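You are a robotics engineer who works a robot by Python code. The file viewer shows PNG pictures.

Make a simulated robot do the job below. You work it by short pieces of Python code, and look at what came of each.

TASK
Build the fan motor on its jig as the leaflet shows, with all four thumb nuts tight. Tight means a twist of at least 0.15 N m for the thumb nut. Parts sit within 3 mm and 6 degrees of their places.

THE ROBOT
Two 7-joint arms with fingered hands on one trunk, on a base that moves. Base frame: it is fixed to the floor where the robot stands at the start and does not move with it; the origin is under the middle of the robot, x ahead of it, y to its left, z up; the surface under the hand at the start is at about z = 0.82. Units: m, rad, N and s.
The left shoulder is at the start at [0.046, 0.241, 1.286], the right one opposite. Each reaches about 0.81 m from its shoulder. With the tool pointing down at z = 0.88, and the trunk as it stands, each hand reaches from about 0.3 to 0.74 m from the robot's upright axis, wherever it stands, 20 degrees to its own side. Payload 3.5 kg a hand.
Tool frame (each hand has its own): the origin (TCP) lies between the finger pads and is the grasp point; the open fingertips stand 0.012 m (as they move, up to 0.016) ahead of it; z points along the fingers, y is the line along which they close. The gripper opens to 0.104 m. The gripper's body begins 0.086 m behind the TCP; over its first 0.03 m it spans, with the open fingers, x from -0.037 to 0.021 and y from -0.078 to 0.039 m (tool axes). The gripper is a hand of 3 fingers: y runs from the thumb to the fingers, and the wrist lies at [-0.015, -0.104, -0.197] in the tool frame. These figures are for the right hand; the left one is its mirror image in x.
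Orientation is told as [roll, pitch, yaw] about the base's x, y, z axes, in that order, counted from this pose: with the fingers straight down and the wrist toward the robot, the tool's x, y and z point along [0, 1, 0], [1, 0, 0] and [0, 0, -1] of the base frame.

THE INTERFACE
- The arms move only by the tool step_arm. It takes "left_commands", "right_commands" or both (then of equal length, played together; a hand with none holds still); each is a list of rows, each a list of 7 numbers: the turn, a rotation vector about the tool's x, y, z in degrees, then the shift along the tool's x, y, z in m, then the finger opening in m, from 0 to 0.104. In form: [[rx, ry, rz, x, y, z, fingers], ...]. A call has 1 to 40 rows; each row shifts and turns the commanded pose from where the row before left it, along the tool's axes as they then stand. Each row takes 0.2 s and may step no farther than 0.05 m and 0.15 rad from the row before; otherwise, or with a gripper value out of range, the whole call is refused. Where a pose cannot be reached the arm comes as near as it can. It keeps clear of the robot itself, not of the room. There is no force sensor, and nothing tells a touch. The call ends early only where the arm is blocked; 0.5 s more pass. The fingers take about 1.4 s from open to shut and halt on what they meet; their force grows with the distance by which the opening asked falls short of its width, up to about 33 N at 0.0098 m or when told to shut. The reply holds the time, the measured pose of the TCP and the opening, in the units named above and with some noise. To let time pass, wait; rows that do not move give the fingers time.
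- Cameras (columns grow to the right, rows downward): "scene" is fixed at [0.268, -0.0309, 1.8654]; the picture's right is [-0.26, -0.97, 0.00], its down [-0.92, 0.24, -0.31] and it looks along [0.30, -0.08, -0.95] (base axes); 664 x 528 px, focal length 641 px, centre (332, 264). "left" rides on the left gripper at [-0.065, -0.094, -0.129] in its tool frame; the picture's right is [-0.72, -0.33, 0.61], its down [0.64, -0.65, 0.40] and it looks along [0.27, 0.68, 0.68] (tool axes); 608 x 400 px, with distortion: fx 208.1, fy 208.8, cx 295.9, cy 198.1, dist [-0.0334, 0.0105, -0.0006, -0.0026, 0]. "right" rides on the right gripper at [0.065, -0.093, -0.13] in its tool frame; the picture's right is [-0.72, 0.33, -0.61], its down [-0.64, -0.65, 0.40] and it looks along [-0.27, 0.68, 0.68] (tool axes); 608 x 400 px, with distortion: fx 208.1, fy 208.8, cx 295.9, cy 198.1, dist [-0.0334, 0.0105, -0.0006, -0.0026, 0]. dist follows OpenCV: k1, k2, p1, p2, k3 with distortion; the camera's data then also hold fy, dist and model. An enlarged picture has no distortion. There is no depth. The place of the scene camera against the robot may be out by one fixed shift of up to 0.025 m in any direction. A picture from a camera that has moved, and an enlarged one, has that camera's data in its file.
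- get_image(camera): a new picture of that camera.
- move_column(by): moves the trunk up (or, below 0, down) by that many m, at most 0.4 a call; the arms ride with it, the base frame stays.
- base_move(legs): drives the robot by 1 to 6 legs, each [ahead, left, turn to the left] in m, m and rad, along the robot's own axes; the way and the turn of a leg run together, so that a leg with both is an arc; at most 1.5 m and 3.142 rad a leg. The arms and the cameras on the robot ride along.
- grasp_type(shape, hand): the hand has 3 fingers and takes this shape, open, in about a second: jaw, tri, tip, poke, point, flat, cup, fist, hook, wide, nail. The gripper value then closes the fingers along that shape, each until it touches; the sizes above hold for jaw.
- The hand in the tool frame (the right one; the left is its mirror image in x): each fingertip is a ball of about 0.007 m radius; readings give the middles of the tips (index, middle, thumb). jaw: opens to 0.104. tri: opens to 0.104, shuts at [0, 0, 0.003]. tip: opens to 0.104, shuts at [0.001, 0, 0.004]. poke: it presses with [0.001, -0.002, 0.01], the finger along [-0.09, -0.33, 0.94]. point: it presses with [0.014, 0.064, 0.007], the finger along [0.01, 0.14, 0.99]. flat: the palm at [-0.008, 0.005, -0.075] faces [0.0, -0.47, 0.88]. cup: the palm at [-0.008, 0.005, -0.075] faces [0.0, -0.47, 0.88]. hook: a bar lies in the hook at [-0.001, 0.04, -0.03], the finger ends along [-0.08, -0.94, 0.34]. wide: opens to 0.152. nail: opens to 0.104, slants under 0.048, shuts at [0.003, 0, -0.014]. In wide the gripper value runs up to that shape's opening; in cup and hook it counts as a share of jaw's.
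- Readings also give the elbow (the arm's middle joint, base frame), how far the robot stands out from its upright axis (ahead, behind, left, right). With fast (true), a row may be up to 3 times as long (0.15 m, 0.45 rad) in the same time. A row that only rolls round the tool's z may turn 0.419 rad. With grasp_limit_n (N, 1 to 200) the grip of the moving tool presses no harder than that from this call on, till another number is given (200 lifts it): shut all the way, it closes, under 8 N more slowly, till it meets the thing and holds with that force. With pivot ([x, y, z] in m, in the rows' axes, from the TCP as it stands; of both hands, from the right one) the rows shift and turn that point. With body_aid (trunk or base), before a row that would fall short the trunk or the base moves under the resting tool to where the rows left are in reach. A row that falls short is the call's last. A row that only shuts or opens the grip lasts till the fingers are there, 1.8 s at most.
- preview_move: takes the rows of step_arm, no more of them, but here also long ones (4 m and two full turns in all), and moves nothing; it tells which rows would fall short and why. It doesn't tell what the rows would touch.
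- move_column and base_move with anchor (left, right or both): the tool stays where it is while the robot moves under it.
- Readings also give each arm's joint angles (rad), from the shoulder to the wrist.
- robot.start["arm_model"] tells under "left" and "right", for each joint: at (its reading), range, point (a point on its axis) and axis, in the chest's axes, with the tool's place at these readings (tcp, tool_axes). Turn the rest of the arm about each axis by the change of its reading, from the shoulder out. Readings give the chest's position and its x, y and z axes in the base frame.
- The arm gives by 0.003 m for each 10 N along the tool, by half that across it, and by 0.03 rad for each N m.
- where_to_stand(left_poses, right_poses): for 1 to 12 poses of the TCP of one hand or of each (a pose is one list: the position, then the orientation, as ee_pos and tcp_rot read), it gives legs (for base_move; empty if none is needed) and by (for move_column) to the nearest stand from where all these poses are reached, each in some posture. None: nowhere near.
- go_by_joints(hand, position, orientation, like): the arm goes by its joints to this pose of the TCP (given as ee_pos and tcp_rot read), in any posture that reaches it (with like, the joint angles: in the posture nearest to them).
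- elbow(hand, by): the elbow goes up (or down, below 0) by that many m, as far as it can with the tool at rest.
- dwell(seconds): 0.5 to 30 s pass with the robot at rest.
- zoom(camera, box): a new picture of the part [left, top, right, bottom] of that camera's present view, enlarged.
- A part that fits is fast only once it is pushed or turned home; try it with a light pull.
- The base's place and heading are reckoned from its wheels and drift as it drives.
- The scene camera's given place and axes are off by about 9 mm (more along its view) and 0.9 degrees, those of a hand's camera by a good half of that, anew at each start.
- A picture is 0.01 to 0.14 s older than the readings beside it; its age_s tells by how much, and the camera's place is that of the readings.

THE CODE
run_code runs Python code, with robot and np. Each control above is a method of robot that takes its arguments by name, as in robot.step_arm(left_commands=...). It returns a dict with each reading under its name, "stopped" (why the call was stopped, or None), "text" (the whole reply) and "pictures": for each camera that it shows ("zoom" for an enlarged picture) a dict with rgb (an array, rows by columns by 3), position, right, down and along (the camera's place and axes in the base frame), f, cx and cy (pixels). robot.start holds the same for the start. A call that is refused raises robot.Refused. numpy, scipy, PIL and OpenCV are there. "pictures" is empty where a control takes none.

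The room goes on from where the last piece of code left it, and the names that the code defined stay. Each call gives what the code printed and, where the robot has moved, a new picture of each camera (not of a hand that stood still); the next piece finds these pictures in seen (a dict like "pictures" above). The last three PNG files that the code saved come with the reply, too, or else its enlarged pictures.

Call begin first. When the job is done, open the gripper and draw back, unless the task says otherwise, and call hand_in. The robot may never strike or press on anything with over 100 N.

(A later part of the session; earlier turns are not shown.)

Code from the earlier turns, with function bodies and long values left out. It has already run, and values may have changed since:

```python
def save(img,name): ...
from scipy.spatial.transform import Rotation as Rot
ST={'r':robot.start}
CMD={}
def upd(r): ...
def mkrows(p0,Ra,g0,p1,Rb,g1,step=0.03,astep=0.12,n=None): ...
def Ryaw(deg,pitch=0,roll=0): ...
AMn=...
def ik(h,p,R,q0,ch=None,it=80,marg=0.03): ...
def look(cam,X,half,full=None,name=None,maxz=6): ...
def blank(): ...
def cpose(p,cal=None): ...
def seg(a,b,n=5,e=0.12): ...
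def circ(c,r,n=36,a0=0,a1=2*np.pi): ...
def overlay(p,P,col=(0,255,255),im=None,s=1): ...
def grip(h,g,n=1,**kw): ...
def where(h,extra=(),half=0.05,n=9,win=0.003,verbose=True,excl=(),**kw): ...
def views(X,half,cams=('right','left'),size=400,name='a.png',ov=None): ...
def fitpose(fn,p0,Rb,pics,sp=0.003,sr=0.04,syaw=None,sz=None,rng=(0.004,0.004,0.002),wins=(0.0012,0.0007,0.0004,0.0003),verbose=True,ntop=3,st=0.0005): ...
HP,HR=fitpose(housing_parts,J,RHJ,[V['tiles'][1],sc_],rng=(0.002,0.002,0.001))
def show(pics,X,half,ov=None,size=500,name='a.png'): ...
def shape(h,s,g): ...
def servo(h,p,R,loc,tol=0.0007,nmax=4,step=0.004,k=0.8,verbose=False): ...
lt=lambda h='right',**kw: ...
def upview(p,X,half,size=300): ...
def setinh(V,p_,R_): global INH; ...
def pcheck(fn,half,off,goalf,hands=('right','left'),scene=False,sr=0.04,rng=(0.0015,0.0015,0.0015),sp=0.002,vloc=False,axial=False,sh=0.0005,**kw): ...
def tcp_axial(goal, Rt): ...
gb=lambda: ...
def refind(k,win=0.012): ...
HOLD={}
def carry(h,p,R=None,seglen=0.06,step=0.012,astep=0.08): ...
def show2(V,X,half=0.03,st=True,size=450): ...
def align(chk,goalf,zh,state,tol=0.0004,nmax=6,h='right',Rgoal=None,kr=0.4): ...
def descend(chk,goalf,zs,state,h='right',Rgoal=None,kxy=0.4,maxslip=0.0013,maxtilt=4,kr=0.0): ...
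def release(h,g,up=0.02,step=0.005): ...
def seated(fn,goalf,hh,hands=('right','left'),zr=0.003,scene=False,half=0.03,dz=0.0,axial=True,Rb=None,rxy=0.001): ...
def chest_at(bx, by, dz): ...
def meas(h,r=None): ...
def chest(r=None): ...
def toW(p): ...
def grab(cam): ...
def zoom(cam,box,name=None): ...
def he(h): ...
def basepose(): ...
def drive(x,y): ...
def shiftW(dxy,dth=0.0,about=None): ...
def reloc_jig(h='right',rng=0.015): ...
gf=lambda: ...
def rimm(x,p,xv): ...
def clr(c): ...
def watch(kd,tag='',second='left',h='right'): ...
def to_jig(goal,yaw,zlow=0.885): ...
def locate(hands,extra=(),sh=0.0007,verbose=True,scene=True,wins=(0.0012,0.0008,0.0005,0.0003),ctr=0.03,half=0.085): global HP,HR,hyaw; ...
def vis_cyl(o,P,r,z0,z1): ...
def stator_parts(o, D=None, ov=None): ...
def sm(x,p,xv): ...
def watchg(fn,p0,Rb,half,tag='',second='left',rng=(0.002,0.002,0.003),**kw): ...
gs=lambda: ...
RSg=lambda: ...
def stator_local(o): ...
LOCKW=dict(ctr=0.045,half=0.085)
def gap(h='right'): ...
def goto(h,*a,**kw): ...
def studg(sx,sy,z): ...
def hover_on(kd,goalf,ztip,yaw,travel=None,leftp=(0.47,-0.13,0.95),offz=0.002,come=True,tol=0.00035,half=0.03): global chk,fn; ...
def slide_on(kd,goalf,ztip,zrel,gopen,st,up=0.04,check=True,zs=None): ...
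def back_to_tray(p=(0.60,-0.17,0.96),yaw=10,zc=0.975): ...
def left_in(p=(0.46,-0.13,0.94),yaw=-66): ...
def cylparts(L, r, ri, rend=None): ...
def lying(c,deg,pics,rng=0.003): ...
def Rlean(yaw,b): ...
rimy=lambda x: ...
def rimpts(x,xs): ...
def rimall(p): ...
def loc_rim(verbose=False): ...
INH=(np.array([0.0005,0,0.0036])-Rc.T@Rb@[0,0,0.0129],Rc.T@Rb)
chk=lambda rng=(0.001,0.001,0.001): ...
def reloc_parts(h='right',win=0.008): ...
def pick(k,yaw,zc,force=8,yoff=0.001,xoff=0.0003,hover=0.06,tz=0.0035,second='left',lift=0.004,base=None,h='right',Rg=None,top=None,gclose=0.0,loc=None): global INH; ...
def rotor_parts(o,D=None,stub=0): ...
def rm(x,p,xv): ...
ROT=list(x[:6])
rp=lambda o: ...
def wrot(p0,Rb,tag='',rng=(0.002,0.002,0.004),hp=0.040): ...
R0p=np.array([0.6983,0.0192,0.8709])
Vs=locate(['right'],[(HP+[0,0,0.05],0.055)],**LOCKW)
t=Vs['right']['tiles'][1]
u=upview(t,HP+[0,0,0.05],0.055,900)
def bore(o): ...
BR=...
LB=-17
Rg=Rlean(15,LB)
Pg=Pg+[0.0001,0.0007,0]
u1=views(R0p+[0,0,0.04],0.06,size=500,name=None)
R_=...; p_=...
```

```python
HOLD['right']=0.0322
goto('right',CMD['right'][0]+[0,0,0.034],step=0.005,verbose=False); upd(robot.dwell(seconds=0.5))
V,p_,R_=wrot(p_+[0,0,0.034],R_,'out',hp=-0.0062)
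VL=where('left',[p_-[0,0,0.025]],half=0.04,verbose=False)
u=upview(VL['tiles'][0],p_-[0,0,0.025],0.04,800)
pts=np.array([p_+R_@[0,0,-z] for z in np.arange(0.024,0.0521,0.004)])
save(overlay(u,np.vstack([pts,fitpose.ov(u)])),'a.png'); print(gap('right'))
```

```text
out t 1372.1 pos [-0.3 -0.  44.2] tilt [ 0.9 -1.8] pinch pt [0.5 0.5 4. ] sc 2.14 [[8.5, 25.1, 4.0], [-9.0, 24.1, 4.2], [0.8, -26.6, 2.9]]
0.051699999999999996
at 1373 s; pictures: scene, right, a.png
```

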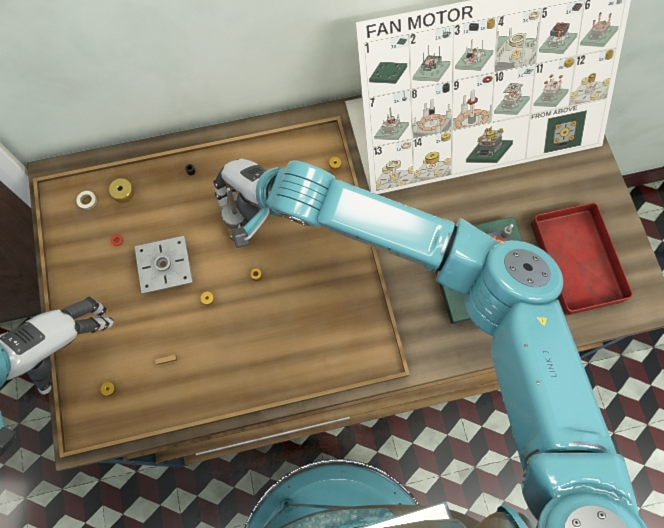

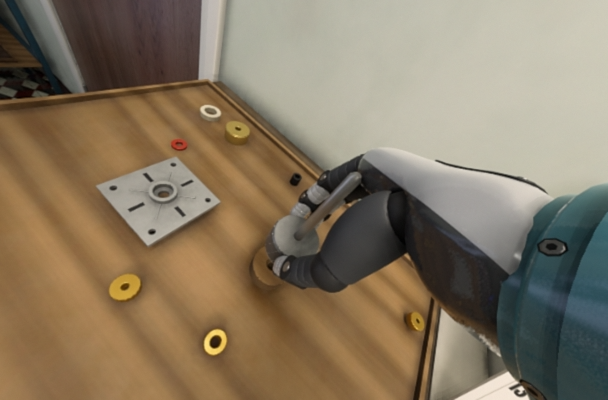

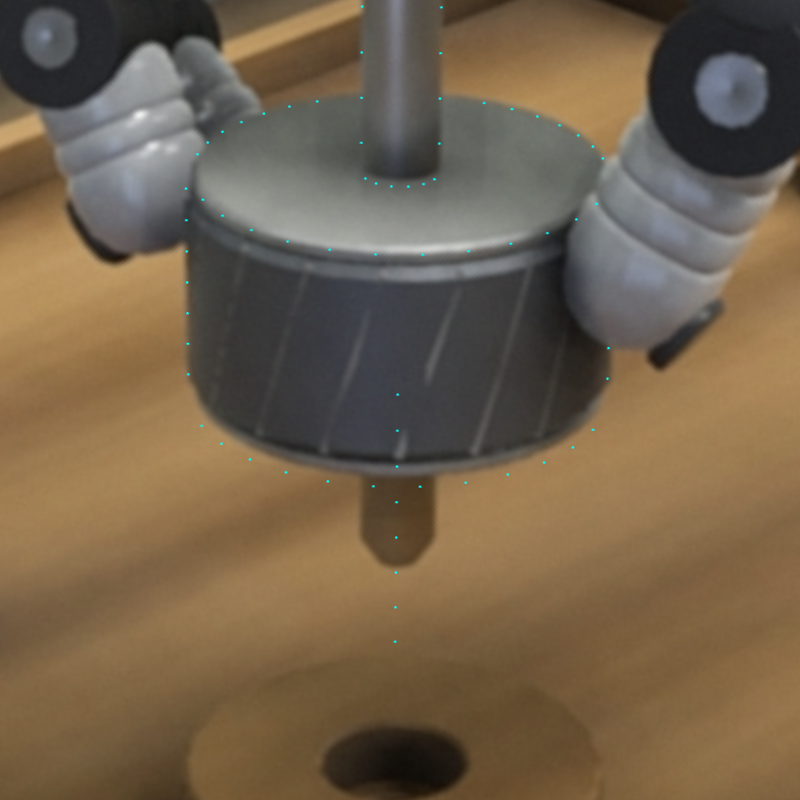

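```python
AX=np.array([-0.0001,0.0007,0])
rotg=lambda: HP+AX+[0,0,0.0485]
pt,Rt=tcp_axial(rotg()+[0,0,0.092],Rlean(-1.5,LB))
carry('right',[0.62,-0.2,0.915],Rt)
carry('right',[0.60,-0.225,pt[2]],Rt)
carry('right',pt,Rt)
left_in(p=(0.47,-0.12,0.96))
chk=lambda rng=(0.001,0.001,0.001): pcheck(rp,0.06,[0,0,0.018],rotg,axial=True,rng=rng,sr=0.02)
st=chk((0.003,0.003,0.002))
show2(st[0],st[1]+[0,0,0.0],0.06,st=False,size=600); print(ST['r']['right_fingertips'])
```

```text
part-goal [ 4.59 -3.1  91.86] tilt [0.2 0.1]  slip [-3.3  2.4  0.5] sc 0.54 H [ 0.3 -0.5] 88.4 t-c [ 2.3 -0.   1.2]
[[0.0085, 0.0218, 0.0045], [-0.008, 0.0222, 0.0044], [-0.001, -0.0234, 0.003]]
at 1389 s; pictures: scene, right, left, a.png
```

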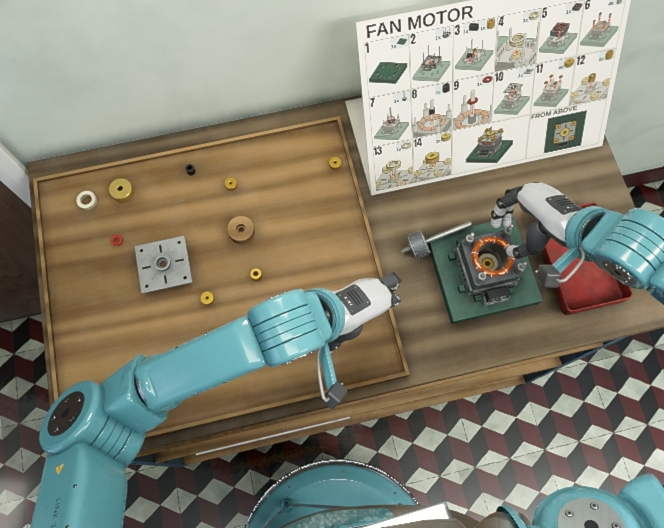

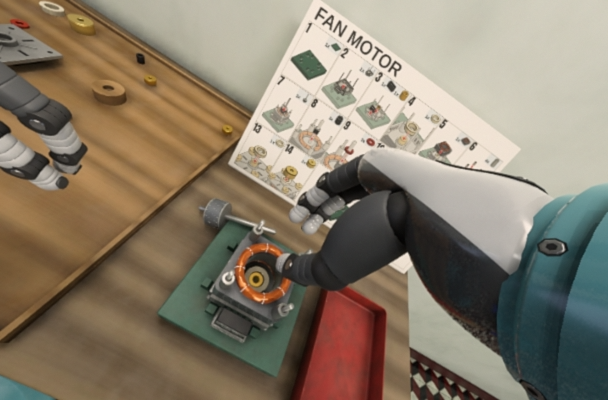

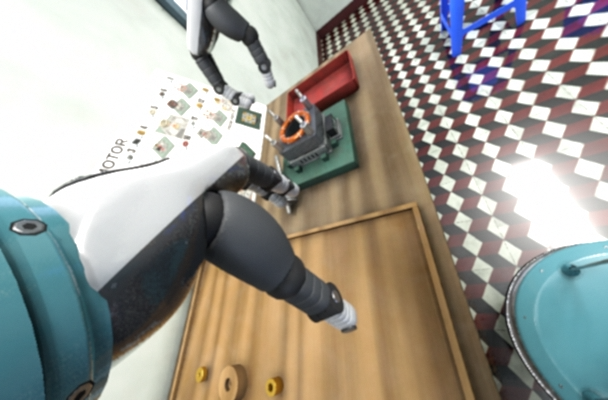

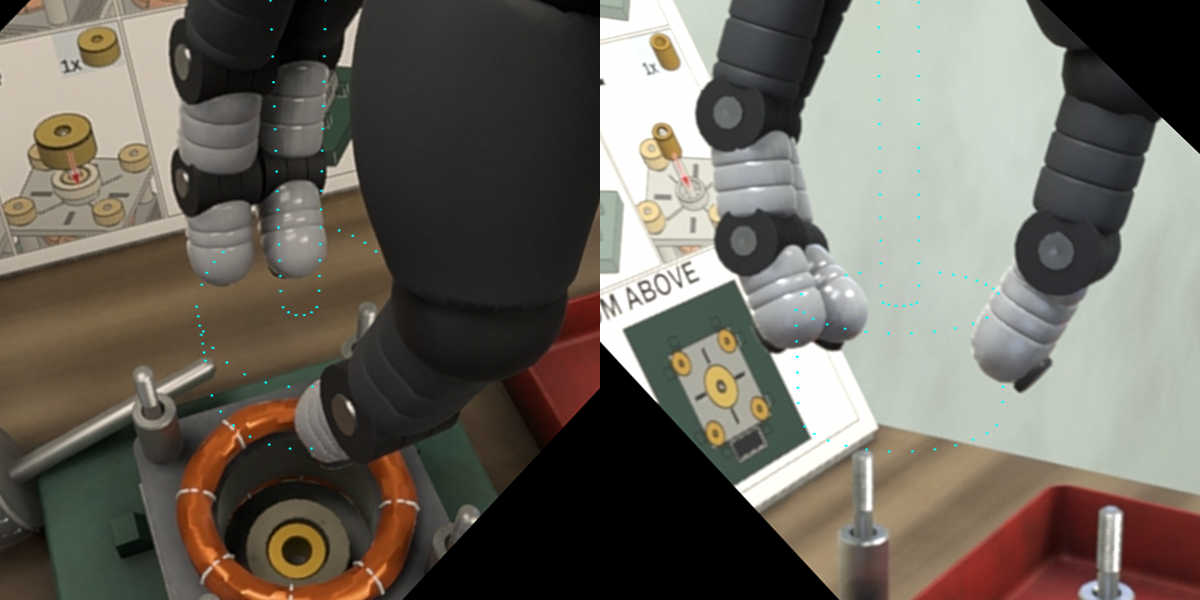

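```python
HOLD.clear(); grip('right',0.07,3)
goto('left',[0.46,-0.04,0.97],Ryaw(-66),verbose=False)
goto('right',[0.62,-0.30,0.985],Ryaw(10),verbose=False)
X=np.array([0.585,-0.275,0.845])
Vs=locate(['right','left'],[(X,0.075)],**LOCKW)
pics=[Vs[k]['tiles'][1] for k in ('right','left','scene')]
us=show(pics,X,0.08,size=550)
```

```text
housing [ 0.23 -0.52] 88.48 [(118, 212), (188, 217), (216, 286)]  right true-cmd [ 3.5 -0.8 -0.8] left true-cmd [ 1.3  2.  -1.7]
at 1393 s; pictures: scene, right, left, a.png
```

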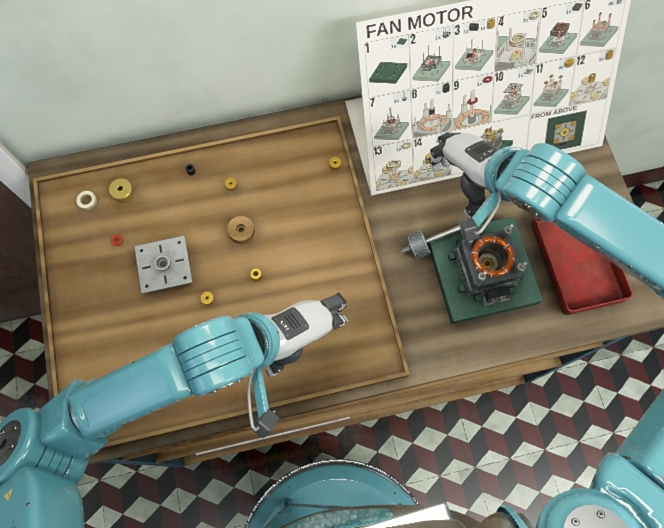

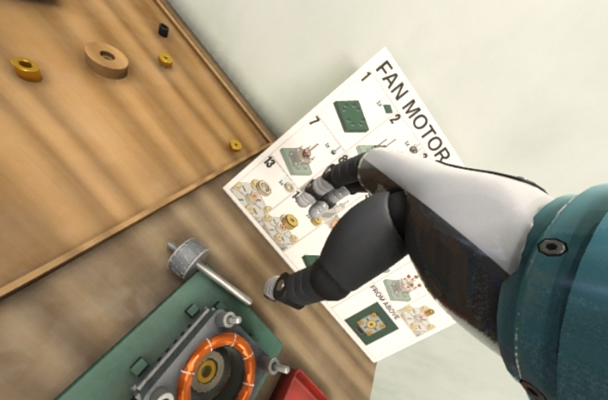

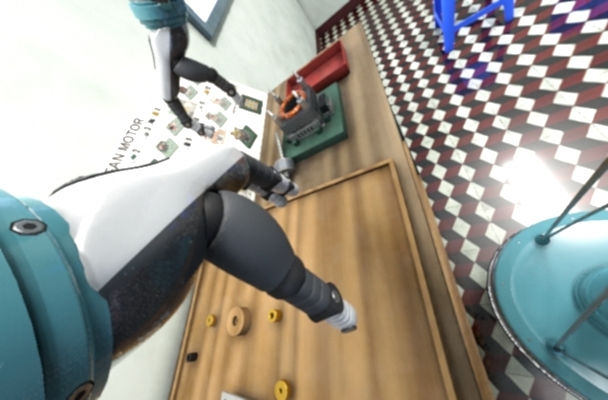

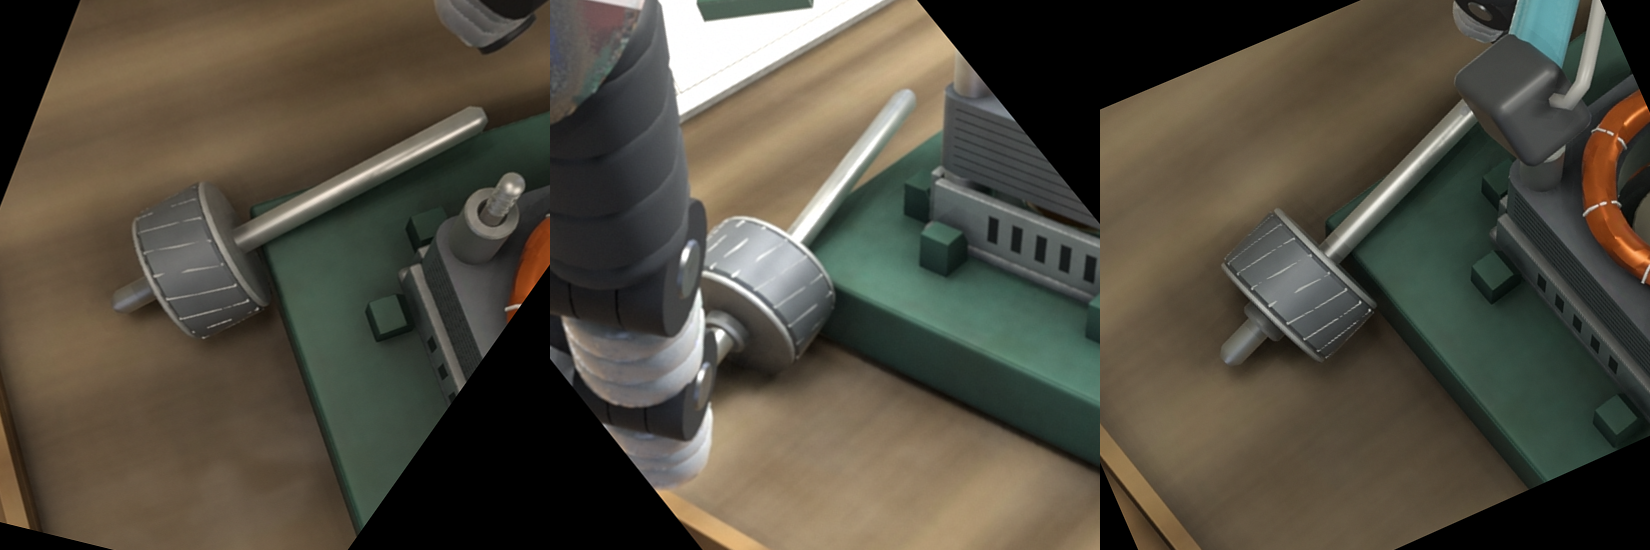

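```python
print(ROT)
def rlie(o):
    # general view of the rotor; origin body top centre
    a=np.arctan2(o[1],o[0]); n=np.array([-np.sin(a),np.cos(a),0]); out=[]
    top=o[2]>0
    for z,vis in ((-0.0008,o[2]>0.01),(-0.0232,o[2]<-0.034)):
        out.append(circ([0,0,z],0.0204,14,a-1.35,a+1.35))
    for s in (-1,1):
        out+=[seg(s*0.0039*n+[0,0,0.014],s*0.0039*n+[0,0,0.073],14,0.0),seg(s*0.0206*n+[0,0,-0.021],s*0.0206*n+[0,0,-0.003],6,0.0),seg(s*0.0039*n+[0,0,-0.038],s*0.0039*n+[0,0,-0.033],3,0.0)]
    out.append(circ([0,0,0.0793],0.0021,6))
    return out
def tri2(pics,uvs):
    A=np.zeros((3,3)); b=np.zeros(3)
    for p,uv in zip(pics,uvs):
        o,R=cpose(p); d=R@np.array([(uv[0]-p['cx'])/p['f'],(uv[1]-p['cy'])/p['f'],1]); d/=np.linalg.norm(d); M=np.eye(3)-np.outer(d,d); A+=M; b+=M@o
    return np.linalg.solve(A,b)
tip=tri2(us[:2],[(481,116),(907-550,97)]); stub=tri2([us[0],us[2]],[(114,302),(1227-1100,361)]); print(tip,stub,np.linalg.norm(tip-stub))
def Rfromz(u):
    u=u/np.linalg.norm(u); a=np.cross([0,0,1.],u); return Rot.from_rotvec(a/np.linalg.norm(a)*np.arccos(u[2])).as_matrix()
u=(tip-stub)/np.linalg.norm(tip-stub)
pl,Rl=fitpose(rlie,tip-0.0793*u,Rfromz(u),pics,syaw=None,sr=0.03,rng=(0.002,0.002,0.002))
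print(pl,Rl[:,2],'centre',pl-0.012*Rl[:,2]); show(pics,X,0.08,fitpose.ov,size=550)
```

```text
[np.float64(0.020314539645538567), np.float64(0.020868238778476607), np.float64(0.003793788550858504), np.float64(0.07931860796061532), np.float64(0.0021845424457830735), np.float64(0.02400000000002553)]
[ 0.602  -0.3425  0.8683] [ 0.5964 -0.2278  0.8322] 0.12039377405167893
score 2.48 [(72, 80), (49, 61), (63, 80)]
[ 0.5979 -0.2677  0.846 ] [ 0.053  -0.9562  0.2878] centre [ 0.5973 -0.2562  0.8426]
at 1393 s; pictures: a.png
```

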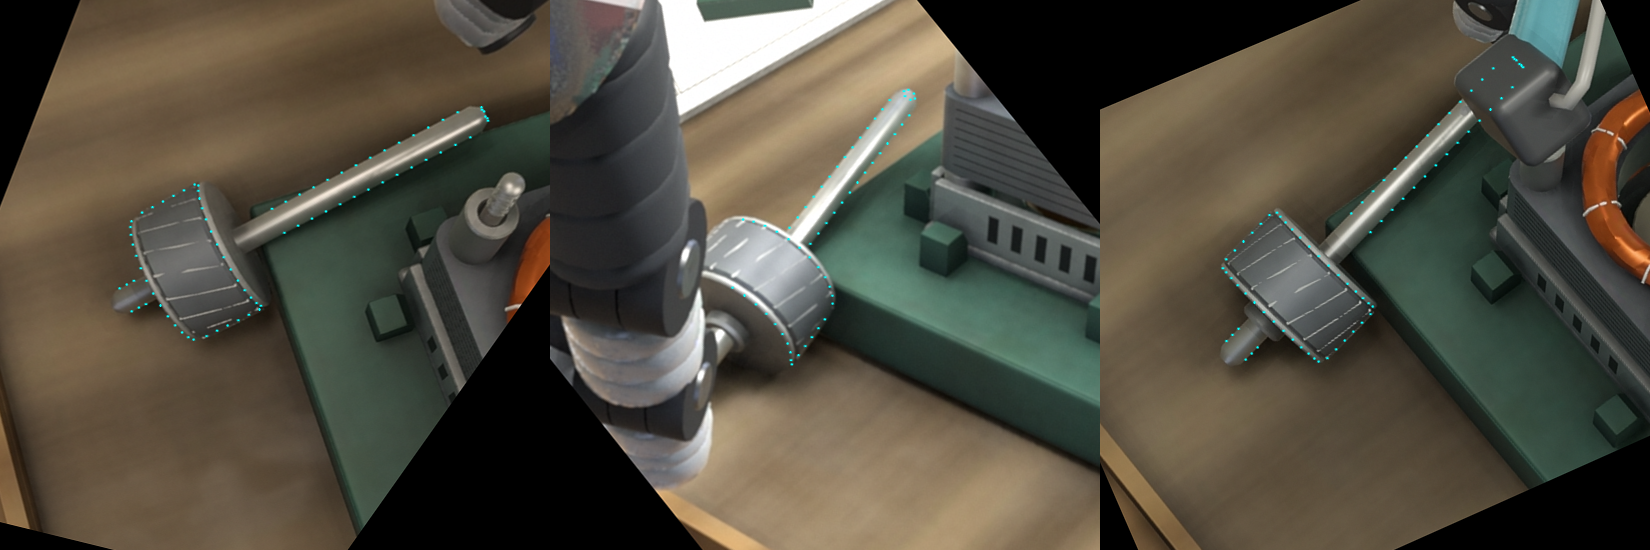

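```python
q0=np.array(ST['r']['right_joints']) if 'right_joints' in ST['r'] else None
print([k for k in ST['r'] if 'right' in k])
qr=np.array([1.414,0.197,-1.349,1.321,0.766,-1.23,0.89]); rg=AMn['right']['rng']; print(rg.round(2).tolist())
def rchk(p,R,ch=None,q=None):
    best=None
    for q0 in ([q] if q is not None else [qr,AMn['right']['at']]):
        q1,e=ik('right',p,R,q0,ch)
        if best is None or e<best[1]: best=(q1,e)
    return best
for name,p in (('stand',[0.698,0.019,0.862]),('tray',[0.60,-0.09,0.85]),('jig',[0.531,-0.347,0.92])):
    print(name)
    for b in (-65,-45,-25,25,45,60):
        print('  lean',b,[y for y in range(-40,141,20) if rchk(p,Rlean(y,b))[1]<1e-3])
blank()
```

```text
['right_ee_pos', 'right_tcp_rot', 'right_grip_width', 'right_shape', 'right_fingertips', 'right_joint angles', 'right_elbow']
[[-1.15, 2.97], [-0.4, 2.57], [-2.57, 2.57], [0.03, 2.51], [-2.86, 2.86], [-2.01, 2.01], [-3.0, 3.0]]
stand
  lean -65 [-40, -20, 0, 20]
  lean -45 [-40, -20, 0, 20]
  lean -25 [-40, -20, 0, 20, 40]
  lean 25 [0, 20, 40, 60, 80, 100, 120]
  lean 45 [20, 40, 60, 80, 100, 120, 140]
  lean 60 [40, 60, 80, 100, 120, 140]
tray
  lean -65 [-40, -20, 0, 20, 40]
  lean -45 [-40, -20, 0, 20, 40, 60]
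  lean -25 [-40, -20, 0, 20, 40, 60, 80]
  lean 25 [-40, -20, 0, 20, 40, 60, 80, 100, 120, 140]
  lean 45 [-40, -20, 0, 20, 40, 60, 80, 100, 120, 140]
  lean 60 [-20, 0, 20, 40, 60, 80, 100, 120, 140]
jig
  lean -65 [-40, -20, 0, 20, 40]
  lean -45 [-40, -20, 0, 20, 40, 60, 80]
  lean -25 [-40, -20, 0, 20, 40, 60, 80, 100, 120, 140]
  lean 25 [-40, -20, 0, 20, 40, 60, 80, 100, 120, 140]
  lean 45 [-40, -20, 0, 20, 40, 60, 80, 100, 120, 140]
  lean 60 [-40, -20, 0, 20, 40, 60, 80, 100, 120, 140]
at 1393 s; pictures: a.png
```

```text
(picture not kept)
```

```python
C=pl-0.012*Rl[:,2]; u=Rl[:,2]; yw=np.degrees(np.arctan2(u[0],-u[1])); print(yw)
Rg=Rlean(yw,-5); dn=np.array([0,0,-1.]); dn-=u*(dn@u); dn/=np.linalg.norm(dn)
Pg=C+0.004*dn-Rg@[0,0,0.0035]
lj=lambda: locate(['right'],verbose=False,sh=0.0002,**LOCKW)['right']
grip('right',0.058,2)
goto('right',[Pg[0],Pg[1],0.985],Rg,verbose=False)
V=servo('right',Pg+[0,0,0.075],Rg,lj,tol=0.001,nmax=3,k=0.7,step=0.015)
V=servo('right',Pg+[0,0,0.03],Rg,lj,tol=0.001,nmax=3,k=0.7,step=0.008)
def wlie(p0,Rb,hands=('right','left'),scene=True,jig=True,rng=(0.002,0.002,0.002),half=0.07,tag=''):
    c=p0+Rb@[0,0,0.012]
    if jig:
        Vs=locate(list(hands),[(c,half)],verbose=False,sh=0.0002,**LOCKW); V=Vs[hands[0]]; pics=[Vs[k]['tiles'][1] for k in list(hands)+(['scene'] if scene else [])]
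    else:
        V=where(hands[0],[c],half=half,verbose=False); pics=[V['tiles'][0]]+[where(h,[c],half=half,verbose=False)['tiles'][0] for h in hands[1:]]+([look('scene',c,half)] if scene else [])
    p_,R_=fitpose(rlie,p0,Rb,pics,sr=0.04,syaw=1e-4 if abs(Rb[2,2])>0.95 else None,rng=rng,verbose=False); setinh(V,p_,R_)
    print(tag,'t',ST['r']['clock'],'centre',(p_-0.012*R_[:,2]).round(4),'axis',R_[:,2].round(3),'in hand: centre',((INH[0]-0.012*INH[1][:,2])*1000).round(1),'axis',INH[1][:,2].round(3),'sc %.2f'%fitpose.s,(np.array(ST['r']['right_fingertips'])*1000).round(1).tolist())
    show(pics,c,half,fitpose.ov,size=500); return V,p_,R_
V,pl,Rl=wlie(pl,Rl)
```

```text
3.1710081066588534
  servo err [ 1.7 -1.6 -0. ] rot 0.48
  servo err [ 1.1 -0.4 -0.1] rot 0.43
  servo err [-0.  -0.  -0.2] rot 0.45
  servo err [-0.8 -0.6  0.4] rot 0.42
 t 1401.3 centre [ 0.5956 -0.2553  0.8451] axis [ 0.057 -0.959  0.279] in hand: centre [ 0.3 -1.1 28.3] axis [-0.93   0.007 -0.366] sc 2.42 [[8.6, 35.8, 3.6], [-7.5, 36.3, 3.7], [-0.1, -36.9, 3.6]]
at 1401 s; pictures: scene, right, a.png
```

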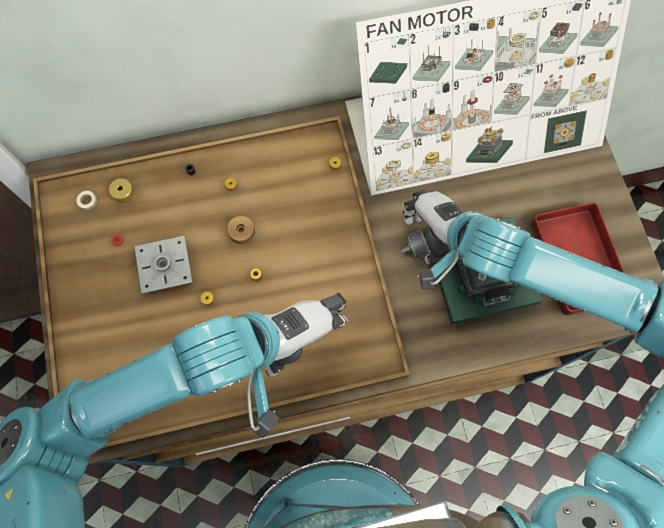

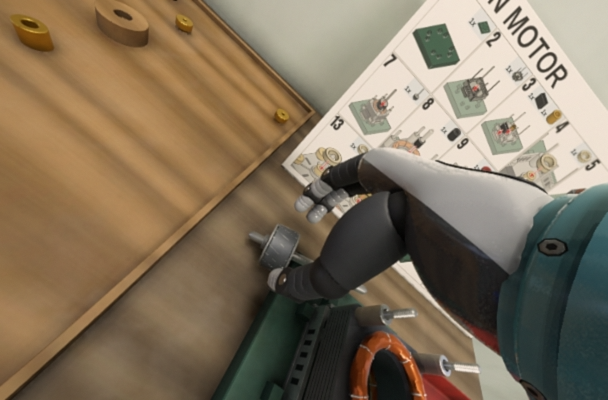

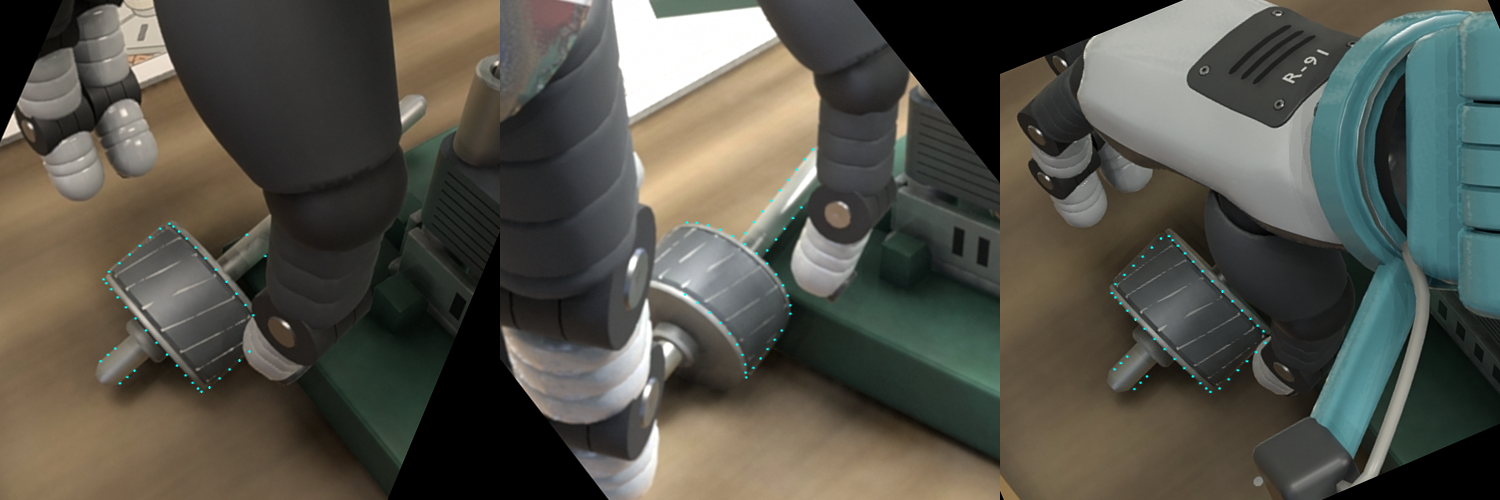

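```python
P1=CMD['right'][0]+[-0.0004,0.0006,-0.029]
goto('right',P1,step=0.005,verbose=False); upd(robot.dwell(seconds=0.5))
grip('right',0.046,2,grasp_limit_n=20); grip('right',0.029,3); upd(robot.dwell(seconds=0.7)); print(ST['r']['right_grip_width'],ST['r']['right_fingertips'])
goto('right',P1+[0,0.003,0.012],step=0.004,verbose=False); upd(robot.dwell(seconds=0.5))
V,p_,R_=wlie(pl+[0,0.003,0.011],Rl)
```

```text
0.0351 [[0.0083, 0.0264, 0.0038], [-0.0088, 0.0244, 0.0044], [-0.0007, -0.0252, 0.0028]]
 t 1409.0 centre [ 0.5964 -0.2528  0.8557] axis [ 0.045 -0.952  0.303] in hand: centre [1.3 0.6 0.5] axis [-0.921 -0.006 -0.389] sc 2.16 [[8.3, 26.4, 3.8], [-8.8, 24.4, 4.4], [-0.7, -25.2, 2.8]]
at 1409 s; pictures: scene, right, a.png
```

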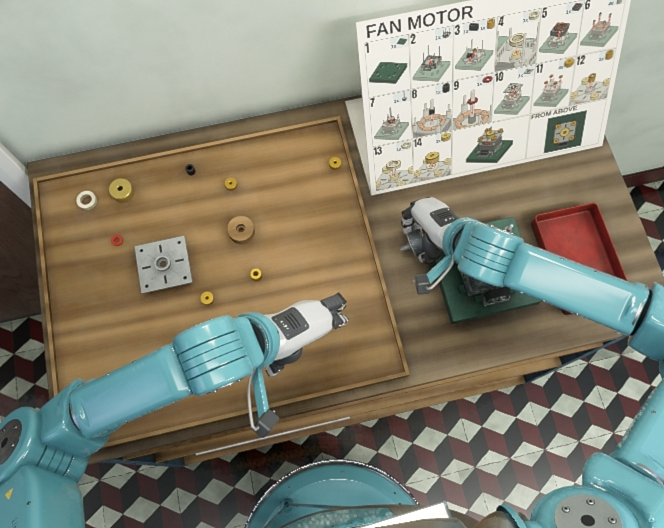

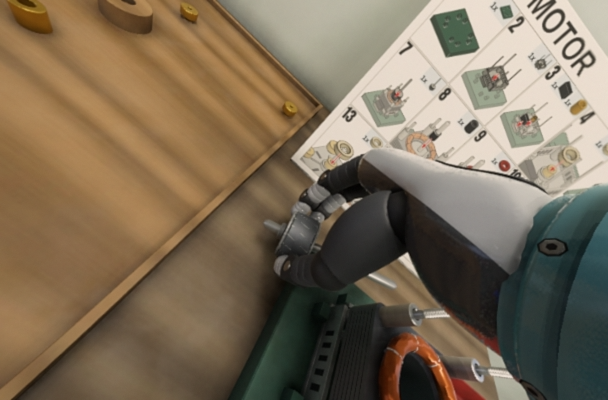

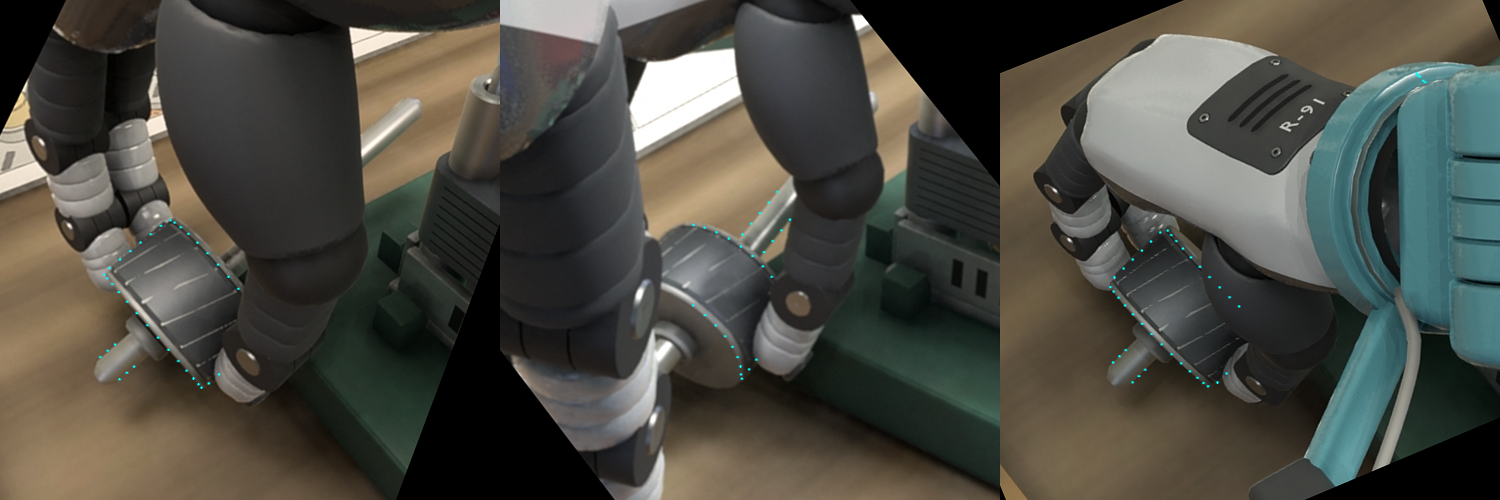

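```python
HOLD['right']=0.048
goto('left',[0.48,0.12,0.97],Ryaw(-62),verbose=False); goto('left',[0.55,0.29,0.95],Ryaw(-52),verbose=False)
def rpose(cen,Rt):
    # TCP for the rotor's body centre at cen with tool orientation Rt
    return cen-Rt@(INH[0]-0.012*INH[1][:,2])
Rt=CMD['right'][1]
goto('right',rpose(np.array([0.596,-0.245,0.868]),Rt),step=0.005,verbose=False)
goto('right',rpose(np.array([0.61,-0.11,0.866]),Rt),step=0.012,verbose=False)
Rt=Rlean(60,-5)
goto('right',rpose(np.array([0.675,-0.05,0.862]),Rt),Rt,step=0.012,astep=0.1,verbose=False)
p,R,_=CMD['right']
V,p_,R_=wlie(p+R@INH[0],R@INH[1],jig=False,rng=(0.004,0.004,0.003)); print(V['err'])
```

```text
t 1420.1 centre [ 0.6763 -0.052   0.8641] axis [ 0.826 -0.481  0.294] in hand: centre [-0.7  0.3 -0.3] axis [-0.925  0.002 -0.379] sc 2.30 [[8.8, 26.3, 4.0], [-8.8, 24.4, 4.4], [-0.5, -25.2, 3.1]]
(array([-0.0004, -0.0007,  0.0015]), array([ 0.0028,  0.002 , -0.006 ]))
at 1420 s; pictures: scene, right, left, a.png
```

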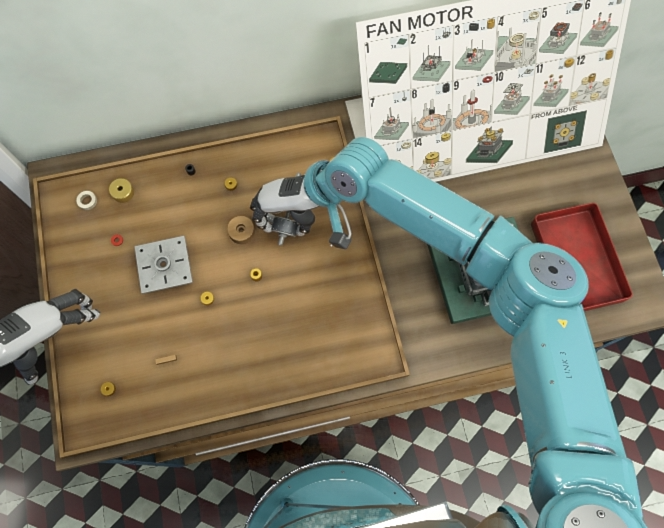

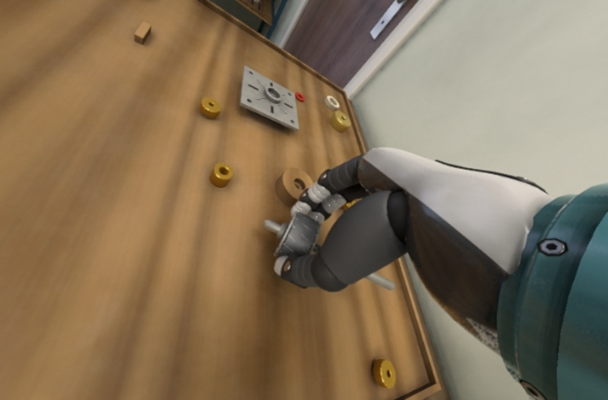

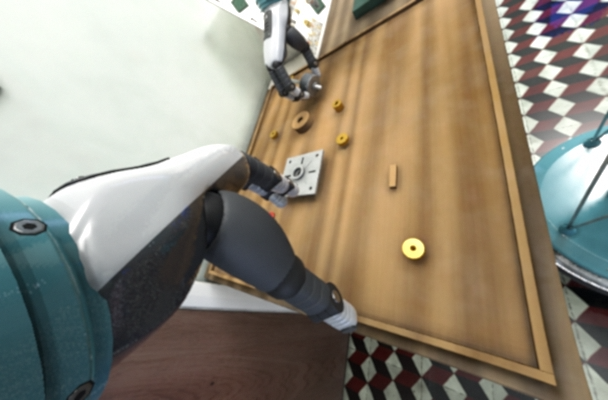

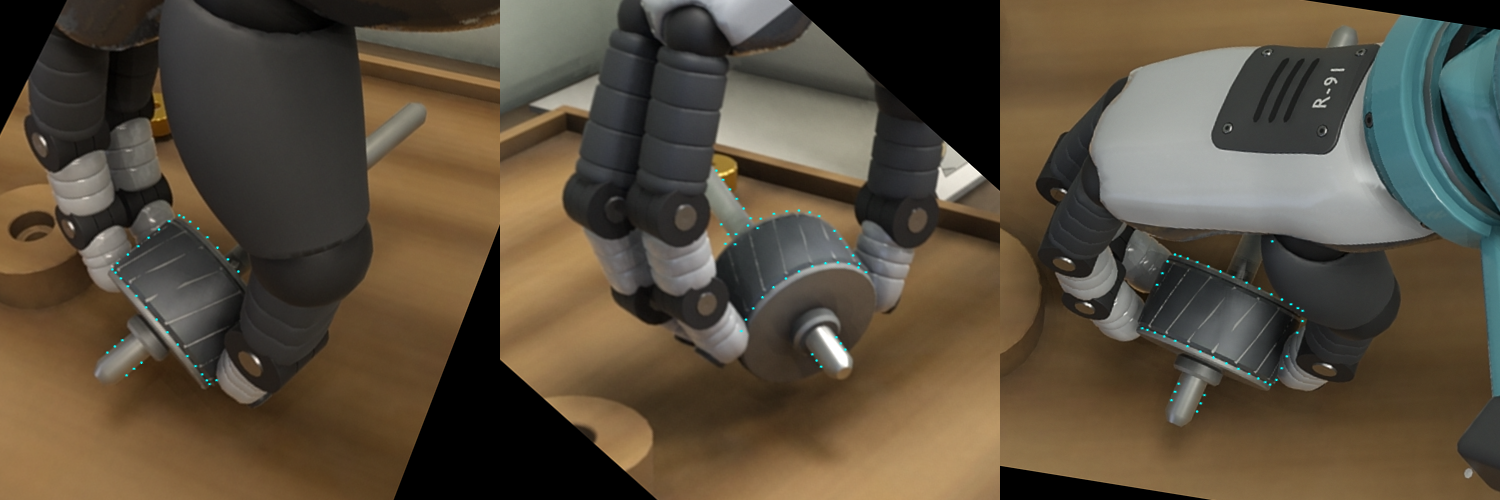

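```python
def path(h,poses,g=None,**kw):
    p0,Ra,g0=CMD[h]; g=g0 if g is None else g; rows=[]
    for p,R in poses:
        rows+=mkrows(p0,Ra,g,np.array(p,float),R,g,0.045,0.14); p0,Ra=np.array(p,float),R
    if kw.pop('preview',False): return robot.preview_move(**{h+'_commands':rows})['text']
    bad=False
    for i in range(0,len(rows),40):
        r=upd(robot.step_arm(**{h+'_commands':rows[i:i+40]},**kw)); bad=bool(r['stopped']) or ('out of reach' in r['text'])
        if bad: break
    CMD[h]=[p0.copy(),Ra.copy(),g]
    if bad: pm,Rm=meas(h); CMD[h]=[pm,Rm,g]; raise Exception('path fell short: %s'%r['text'][:300])
    for k,w in HOLD.items():
        if gap(k)<w: raise Exception('part lost? gap %.4f'%gap(k))
    return r
ss=lambda t:t*t*(3-2*t)
STD=np.array([R0p[0],R0p[1]+0.0004,0.8467])
Rf=Rlean(60,60); uf=Rf@INH[1][:,2]; cf=STD+[0,0,0.008]+0.0303*uf; c0=np.array([0.675,-0.05,0.886]); print(uf,cf)
poses=[(rpose(c0-[0,0,z],Rlean(60,-5)),Rlean(60,-5)) for z in (0.018,0.011,0.004)]
for t in np.linspace(0,1,15)[1:]:
    R=Rlean(60,-5+65*(0.5*ss(t)+0.5*t)); poses.append((rpose(c0+(cf-c0)*ss(t),R),R))
print(path('right',poses,preview=True)[:600])
```

```text
[ 0.1172 -0.0651  0.991 ] [0.7019 0.0176 0.8847]
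every row is in reach
right fingertips at the last pose, as now bent (base frame): [[0.716, 0.043, 0.876], [0.724, 0.037, 0.892], [0.694, -0.003, 0.884]]
at 1420 s; pictures: scene
```

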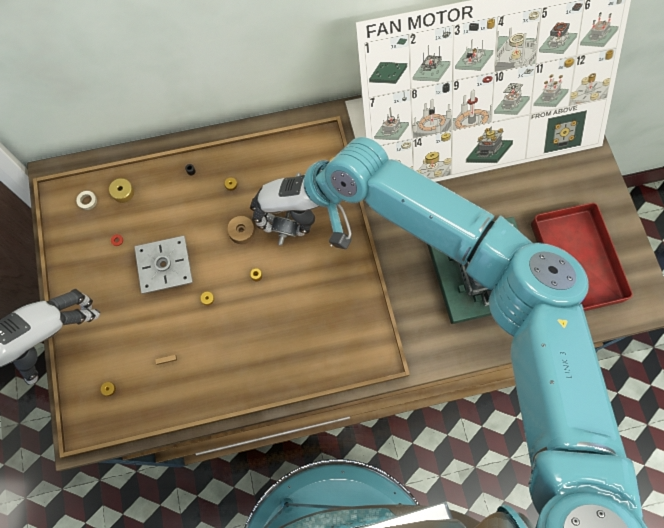

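```python
path('right',poses)
p,R,_=CMD['right']; p0=p+R@INH[0]; Rb=R@INH[1]; c=p0-0.015*Rb[:,2]
pics=[where('left',[c],half=0.07,verbose=False)['tiles'][0],look('scene',c,0.07)]
p_,R_=fitpose(rlie,p0,Rb,pics,sr=0.04,syaw=1e-4,rng=(0.005,0.005,0.003),verbose=False)
print('stub end - stand',((p_-0.0423*R_[:,2]-STD)*1000).round(1),'axis',R_[:,2].round(3),'vs expected',((p_-p0)*1000).round(1),fitpose.s,ST['r']['right_fingertips'])
ring=circ(STD,0.0072,16)[0]
show(pics+[look('right',c,0.07)],c,0.06,lambda u:np.vstack([fitpose.ov(u),ring]),size=520)
```

```text
stub end - stand [-0.5  0.  11.5] axis [ 0.121 -0.073  0.99 ] vs expected [-0.3 -0.3  3.4] 1.557705205364958 [[0.0088, 0.0263, 0.004], [-0.0088, 0.0244, 0.0044], [0.0003, -0.0251, 0.0022]]
at 1424 s; pictures: scene, right, a.png
```

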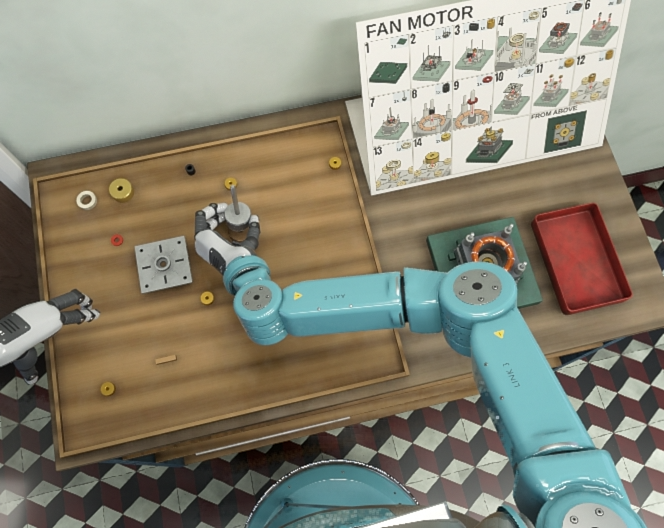

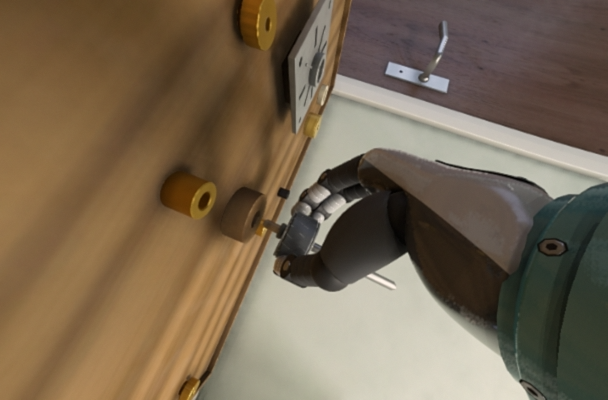

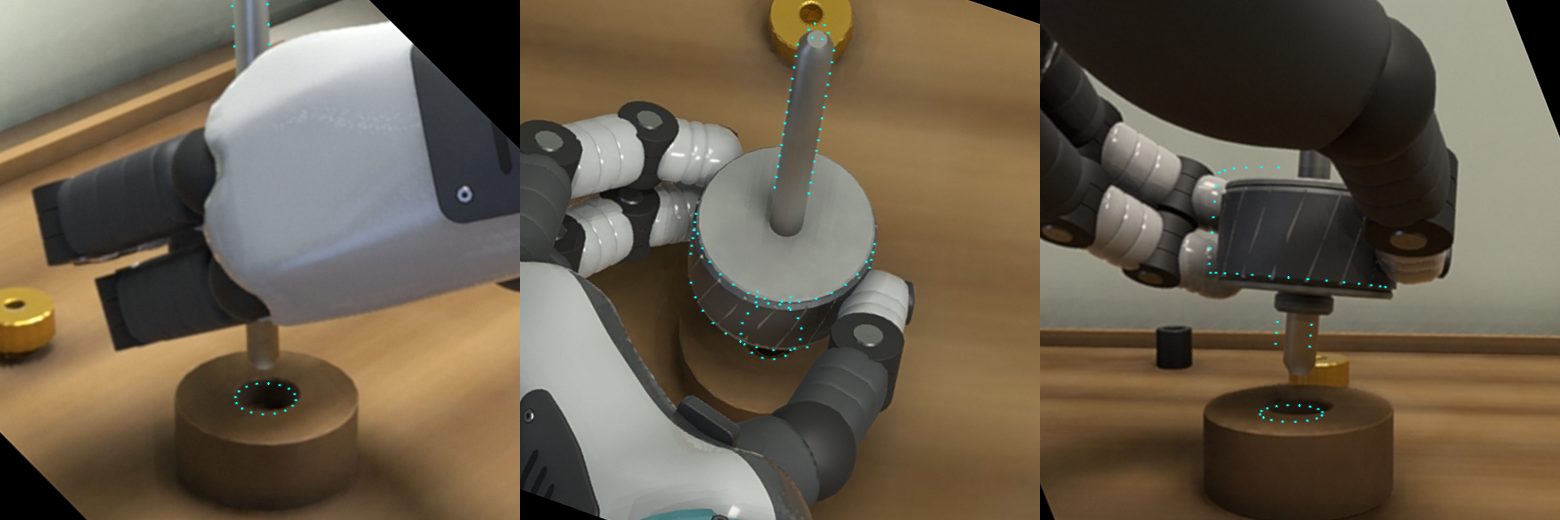

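```python
p=CMD['right'][0]+[-0.0007,-0.0005,0]
path('right',[(p-[0,0,z],Rf) for z in (0.004,0.009,0.013,0.016,0.018)])
u1=views(STD+[0,0,0.02],0.05,size=450,name=None)
HOLD.clear(); grip('right',0.06,2); upd(robot.dwell(seconds=1))
u2=views(STD+[0,0,0.02],0.05,size=450,name=None)
save(np.hstack([u['rgb'] for u in u1+u2]),'a.png')
```

```text
at 1428 s; pictures: scene, right, a.png
```

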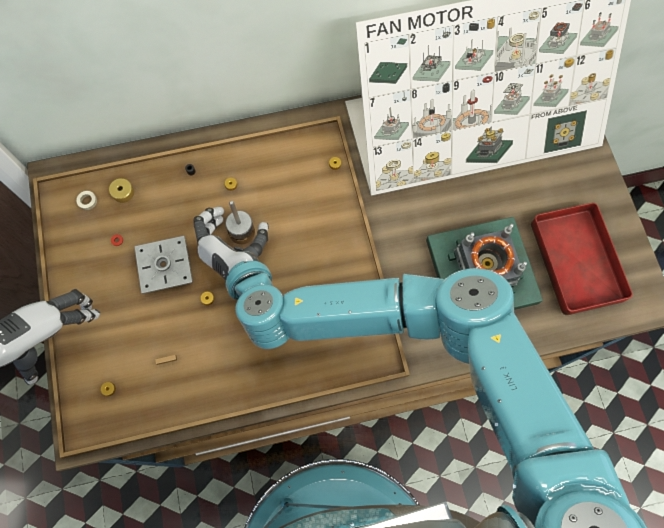

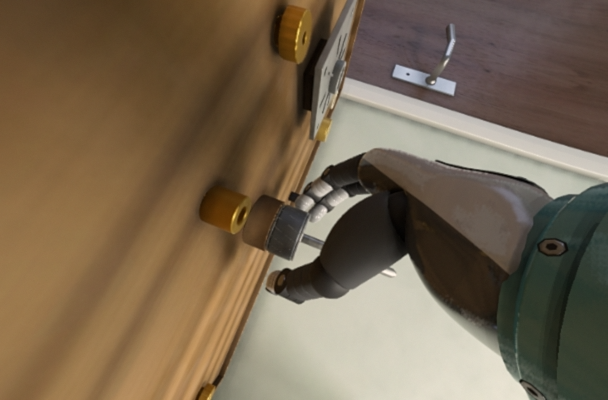

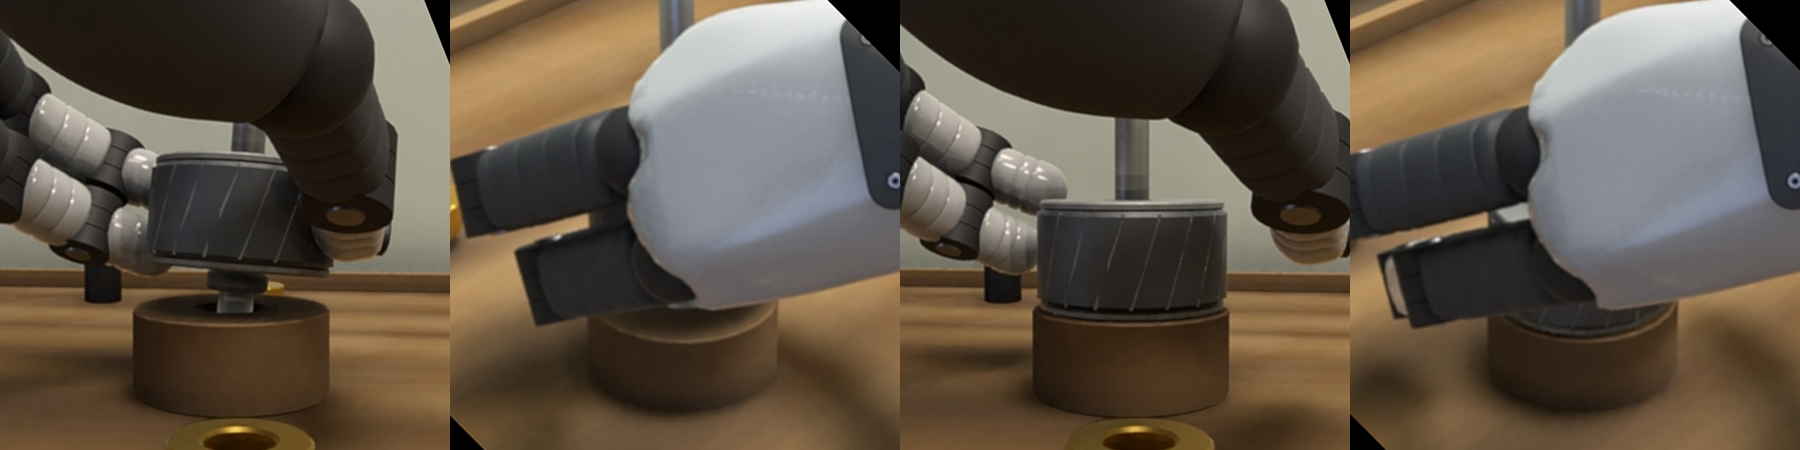

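```python
grip('right',0.07,2)
p,R,_=CMD['right']
goto('right',p+R@[0,0,-0.045]+[0,0,0.015],step=0.01,verbose=False)
goto('right',CMD['right'][0]+[0,0,0.10],step=0.025,verbose=False)
goto('left',[0.53,0.27,0.96],Ryaw(-52),verbose=False)
LB=-20; Rg=Rlean(15,LB); R0p=np.array([0.6984,0.0198,0.8709]); Pg=R0p+[0,0,-0.011]-Rg@[0.0,0.0004,0.0035]
goto('right',[Pg[0]-0.01,Pg[1]-0.01,1.0],Rg,g=0.058,verbose=False)
V=servo('right',Pg+[0,0,0.09],Rg,lt(),tol=0.001,nmax=3,k=0.7,step=0.015)
goto('right',Pg+[0,0,0.025],step=0.012,verbose=False)
V=servo('right',Pg+[0,0,0.02],Rg,lt(),tol=0.0007,nmax=3,k=0.6)
V,p_,R_=wrot(R0p,np.eye(3),'pre',hp=-0.011)
```

```text
servo err [ 0.4 -1.   2. ] rot 0.37
  servo err [1.  0.2 0.7] rot 0.36
  servo err [ 0.1 -0.2  0.7] rot 0.36
pre t 1442.7 pos [ 0.6 -0.6  0. ] tilt [-0.  -0.1] pinch pt [-7.6  0.6 23. ] sc 2.16 [[9.3, 35.5, 3.7], [-7.7, 36.2, 4.1], [-0.1, -37.0, 2.8]]
at 1443 s; pictures: scene, right, left, a.png
```

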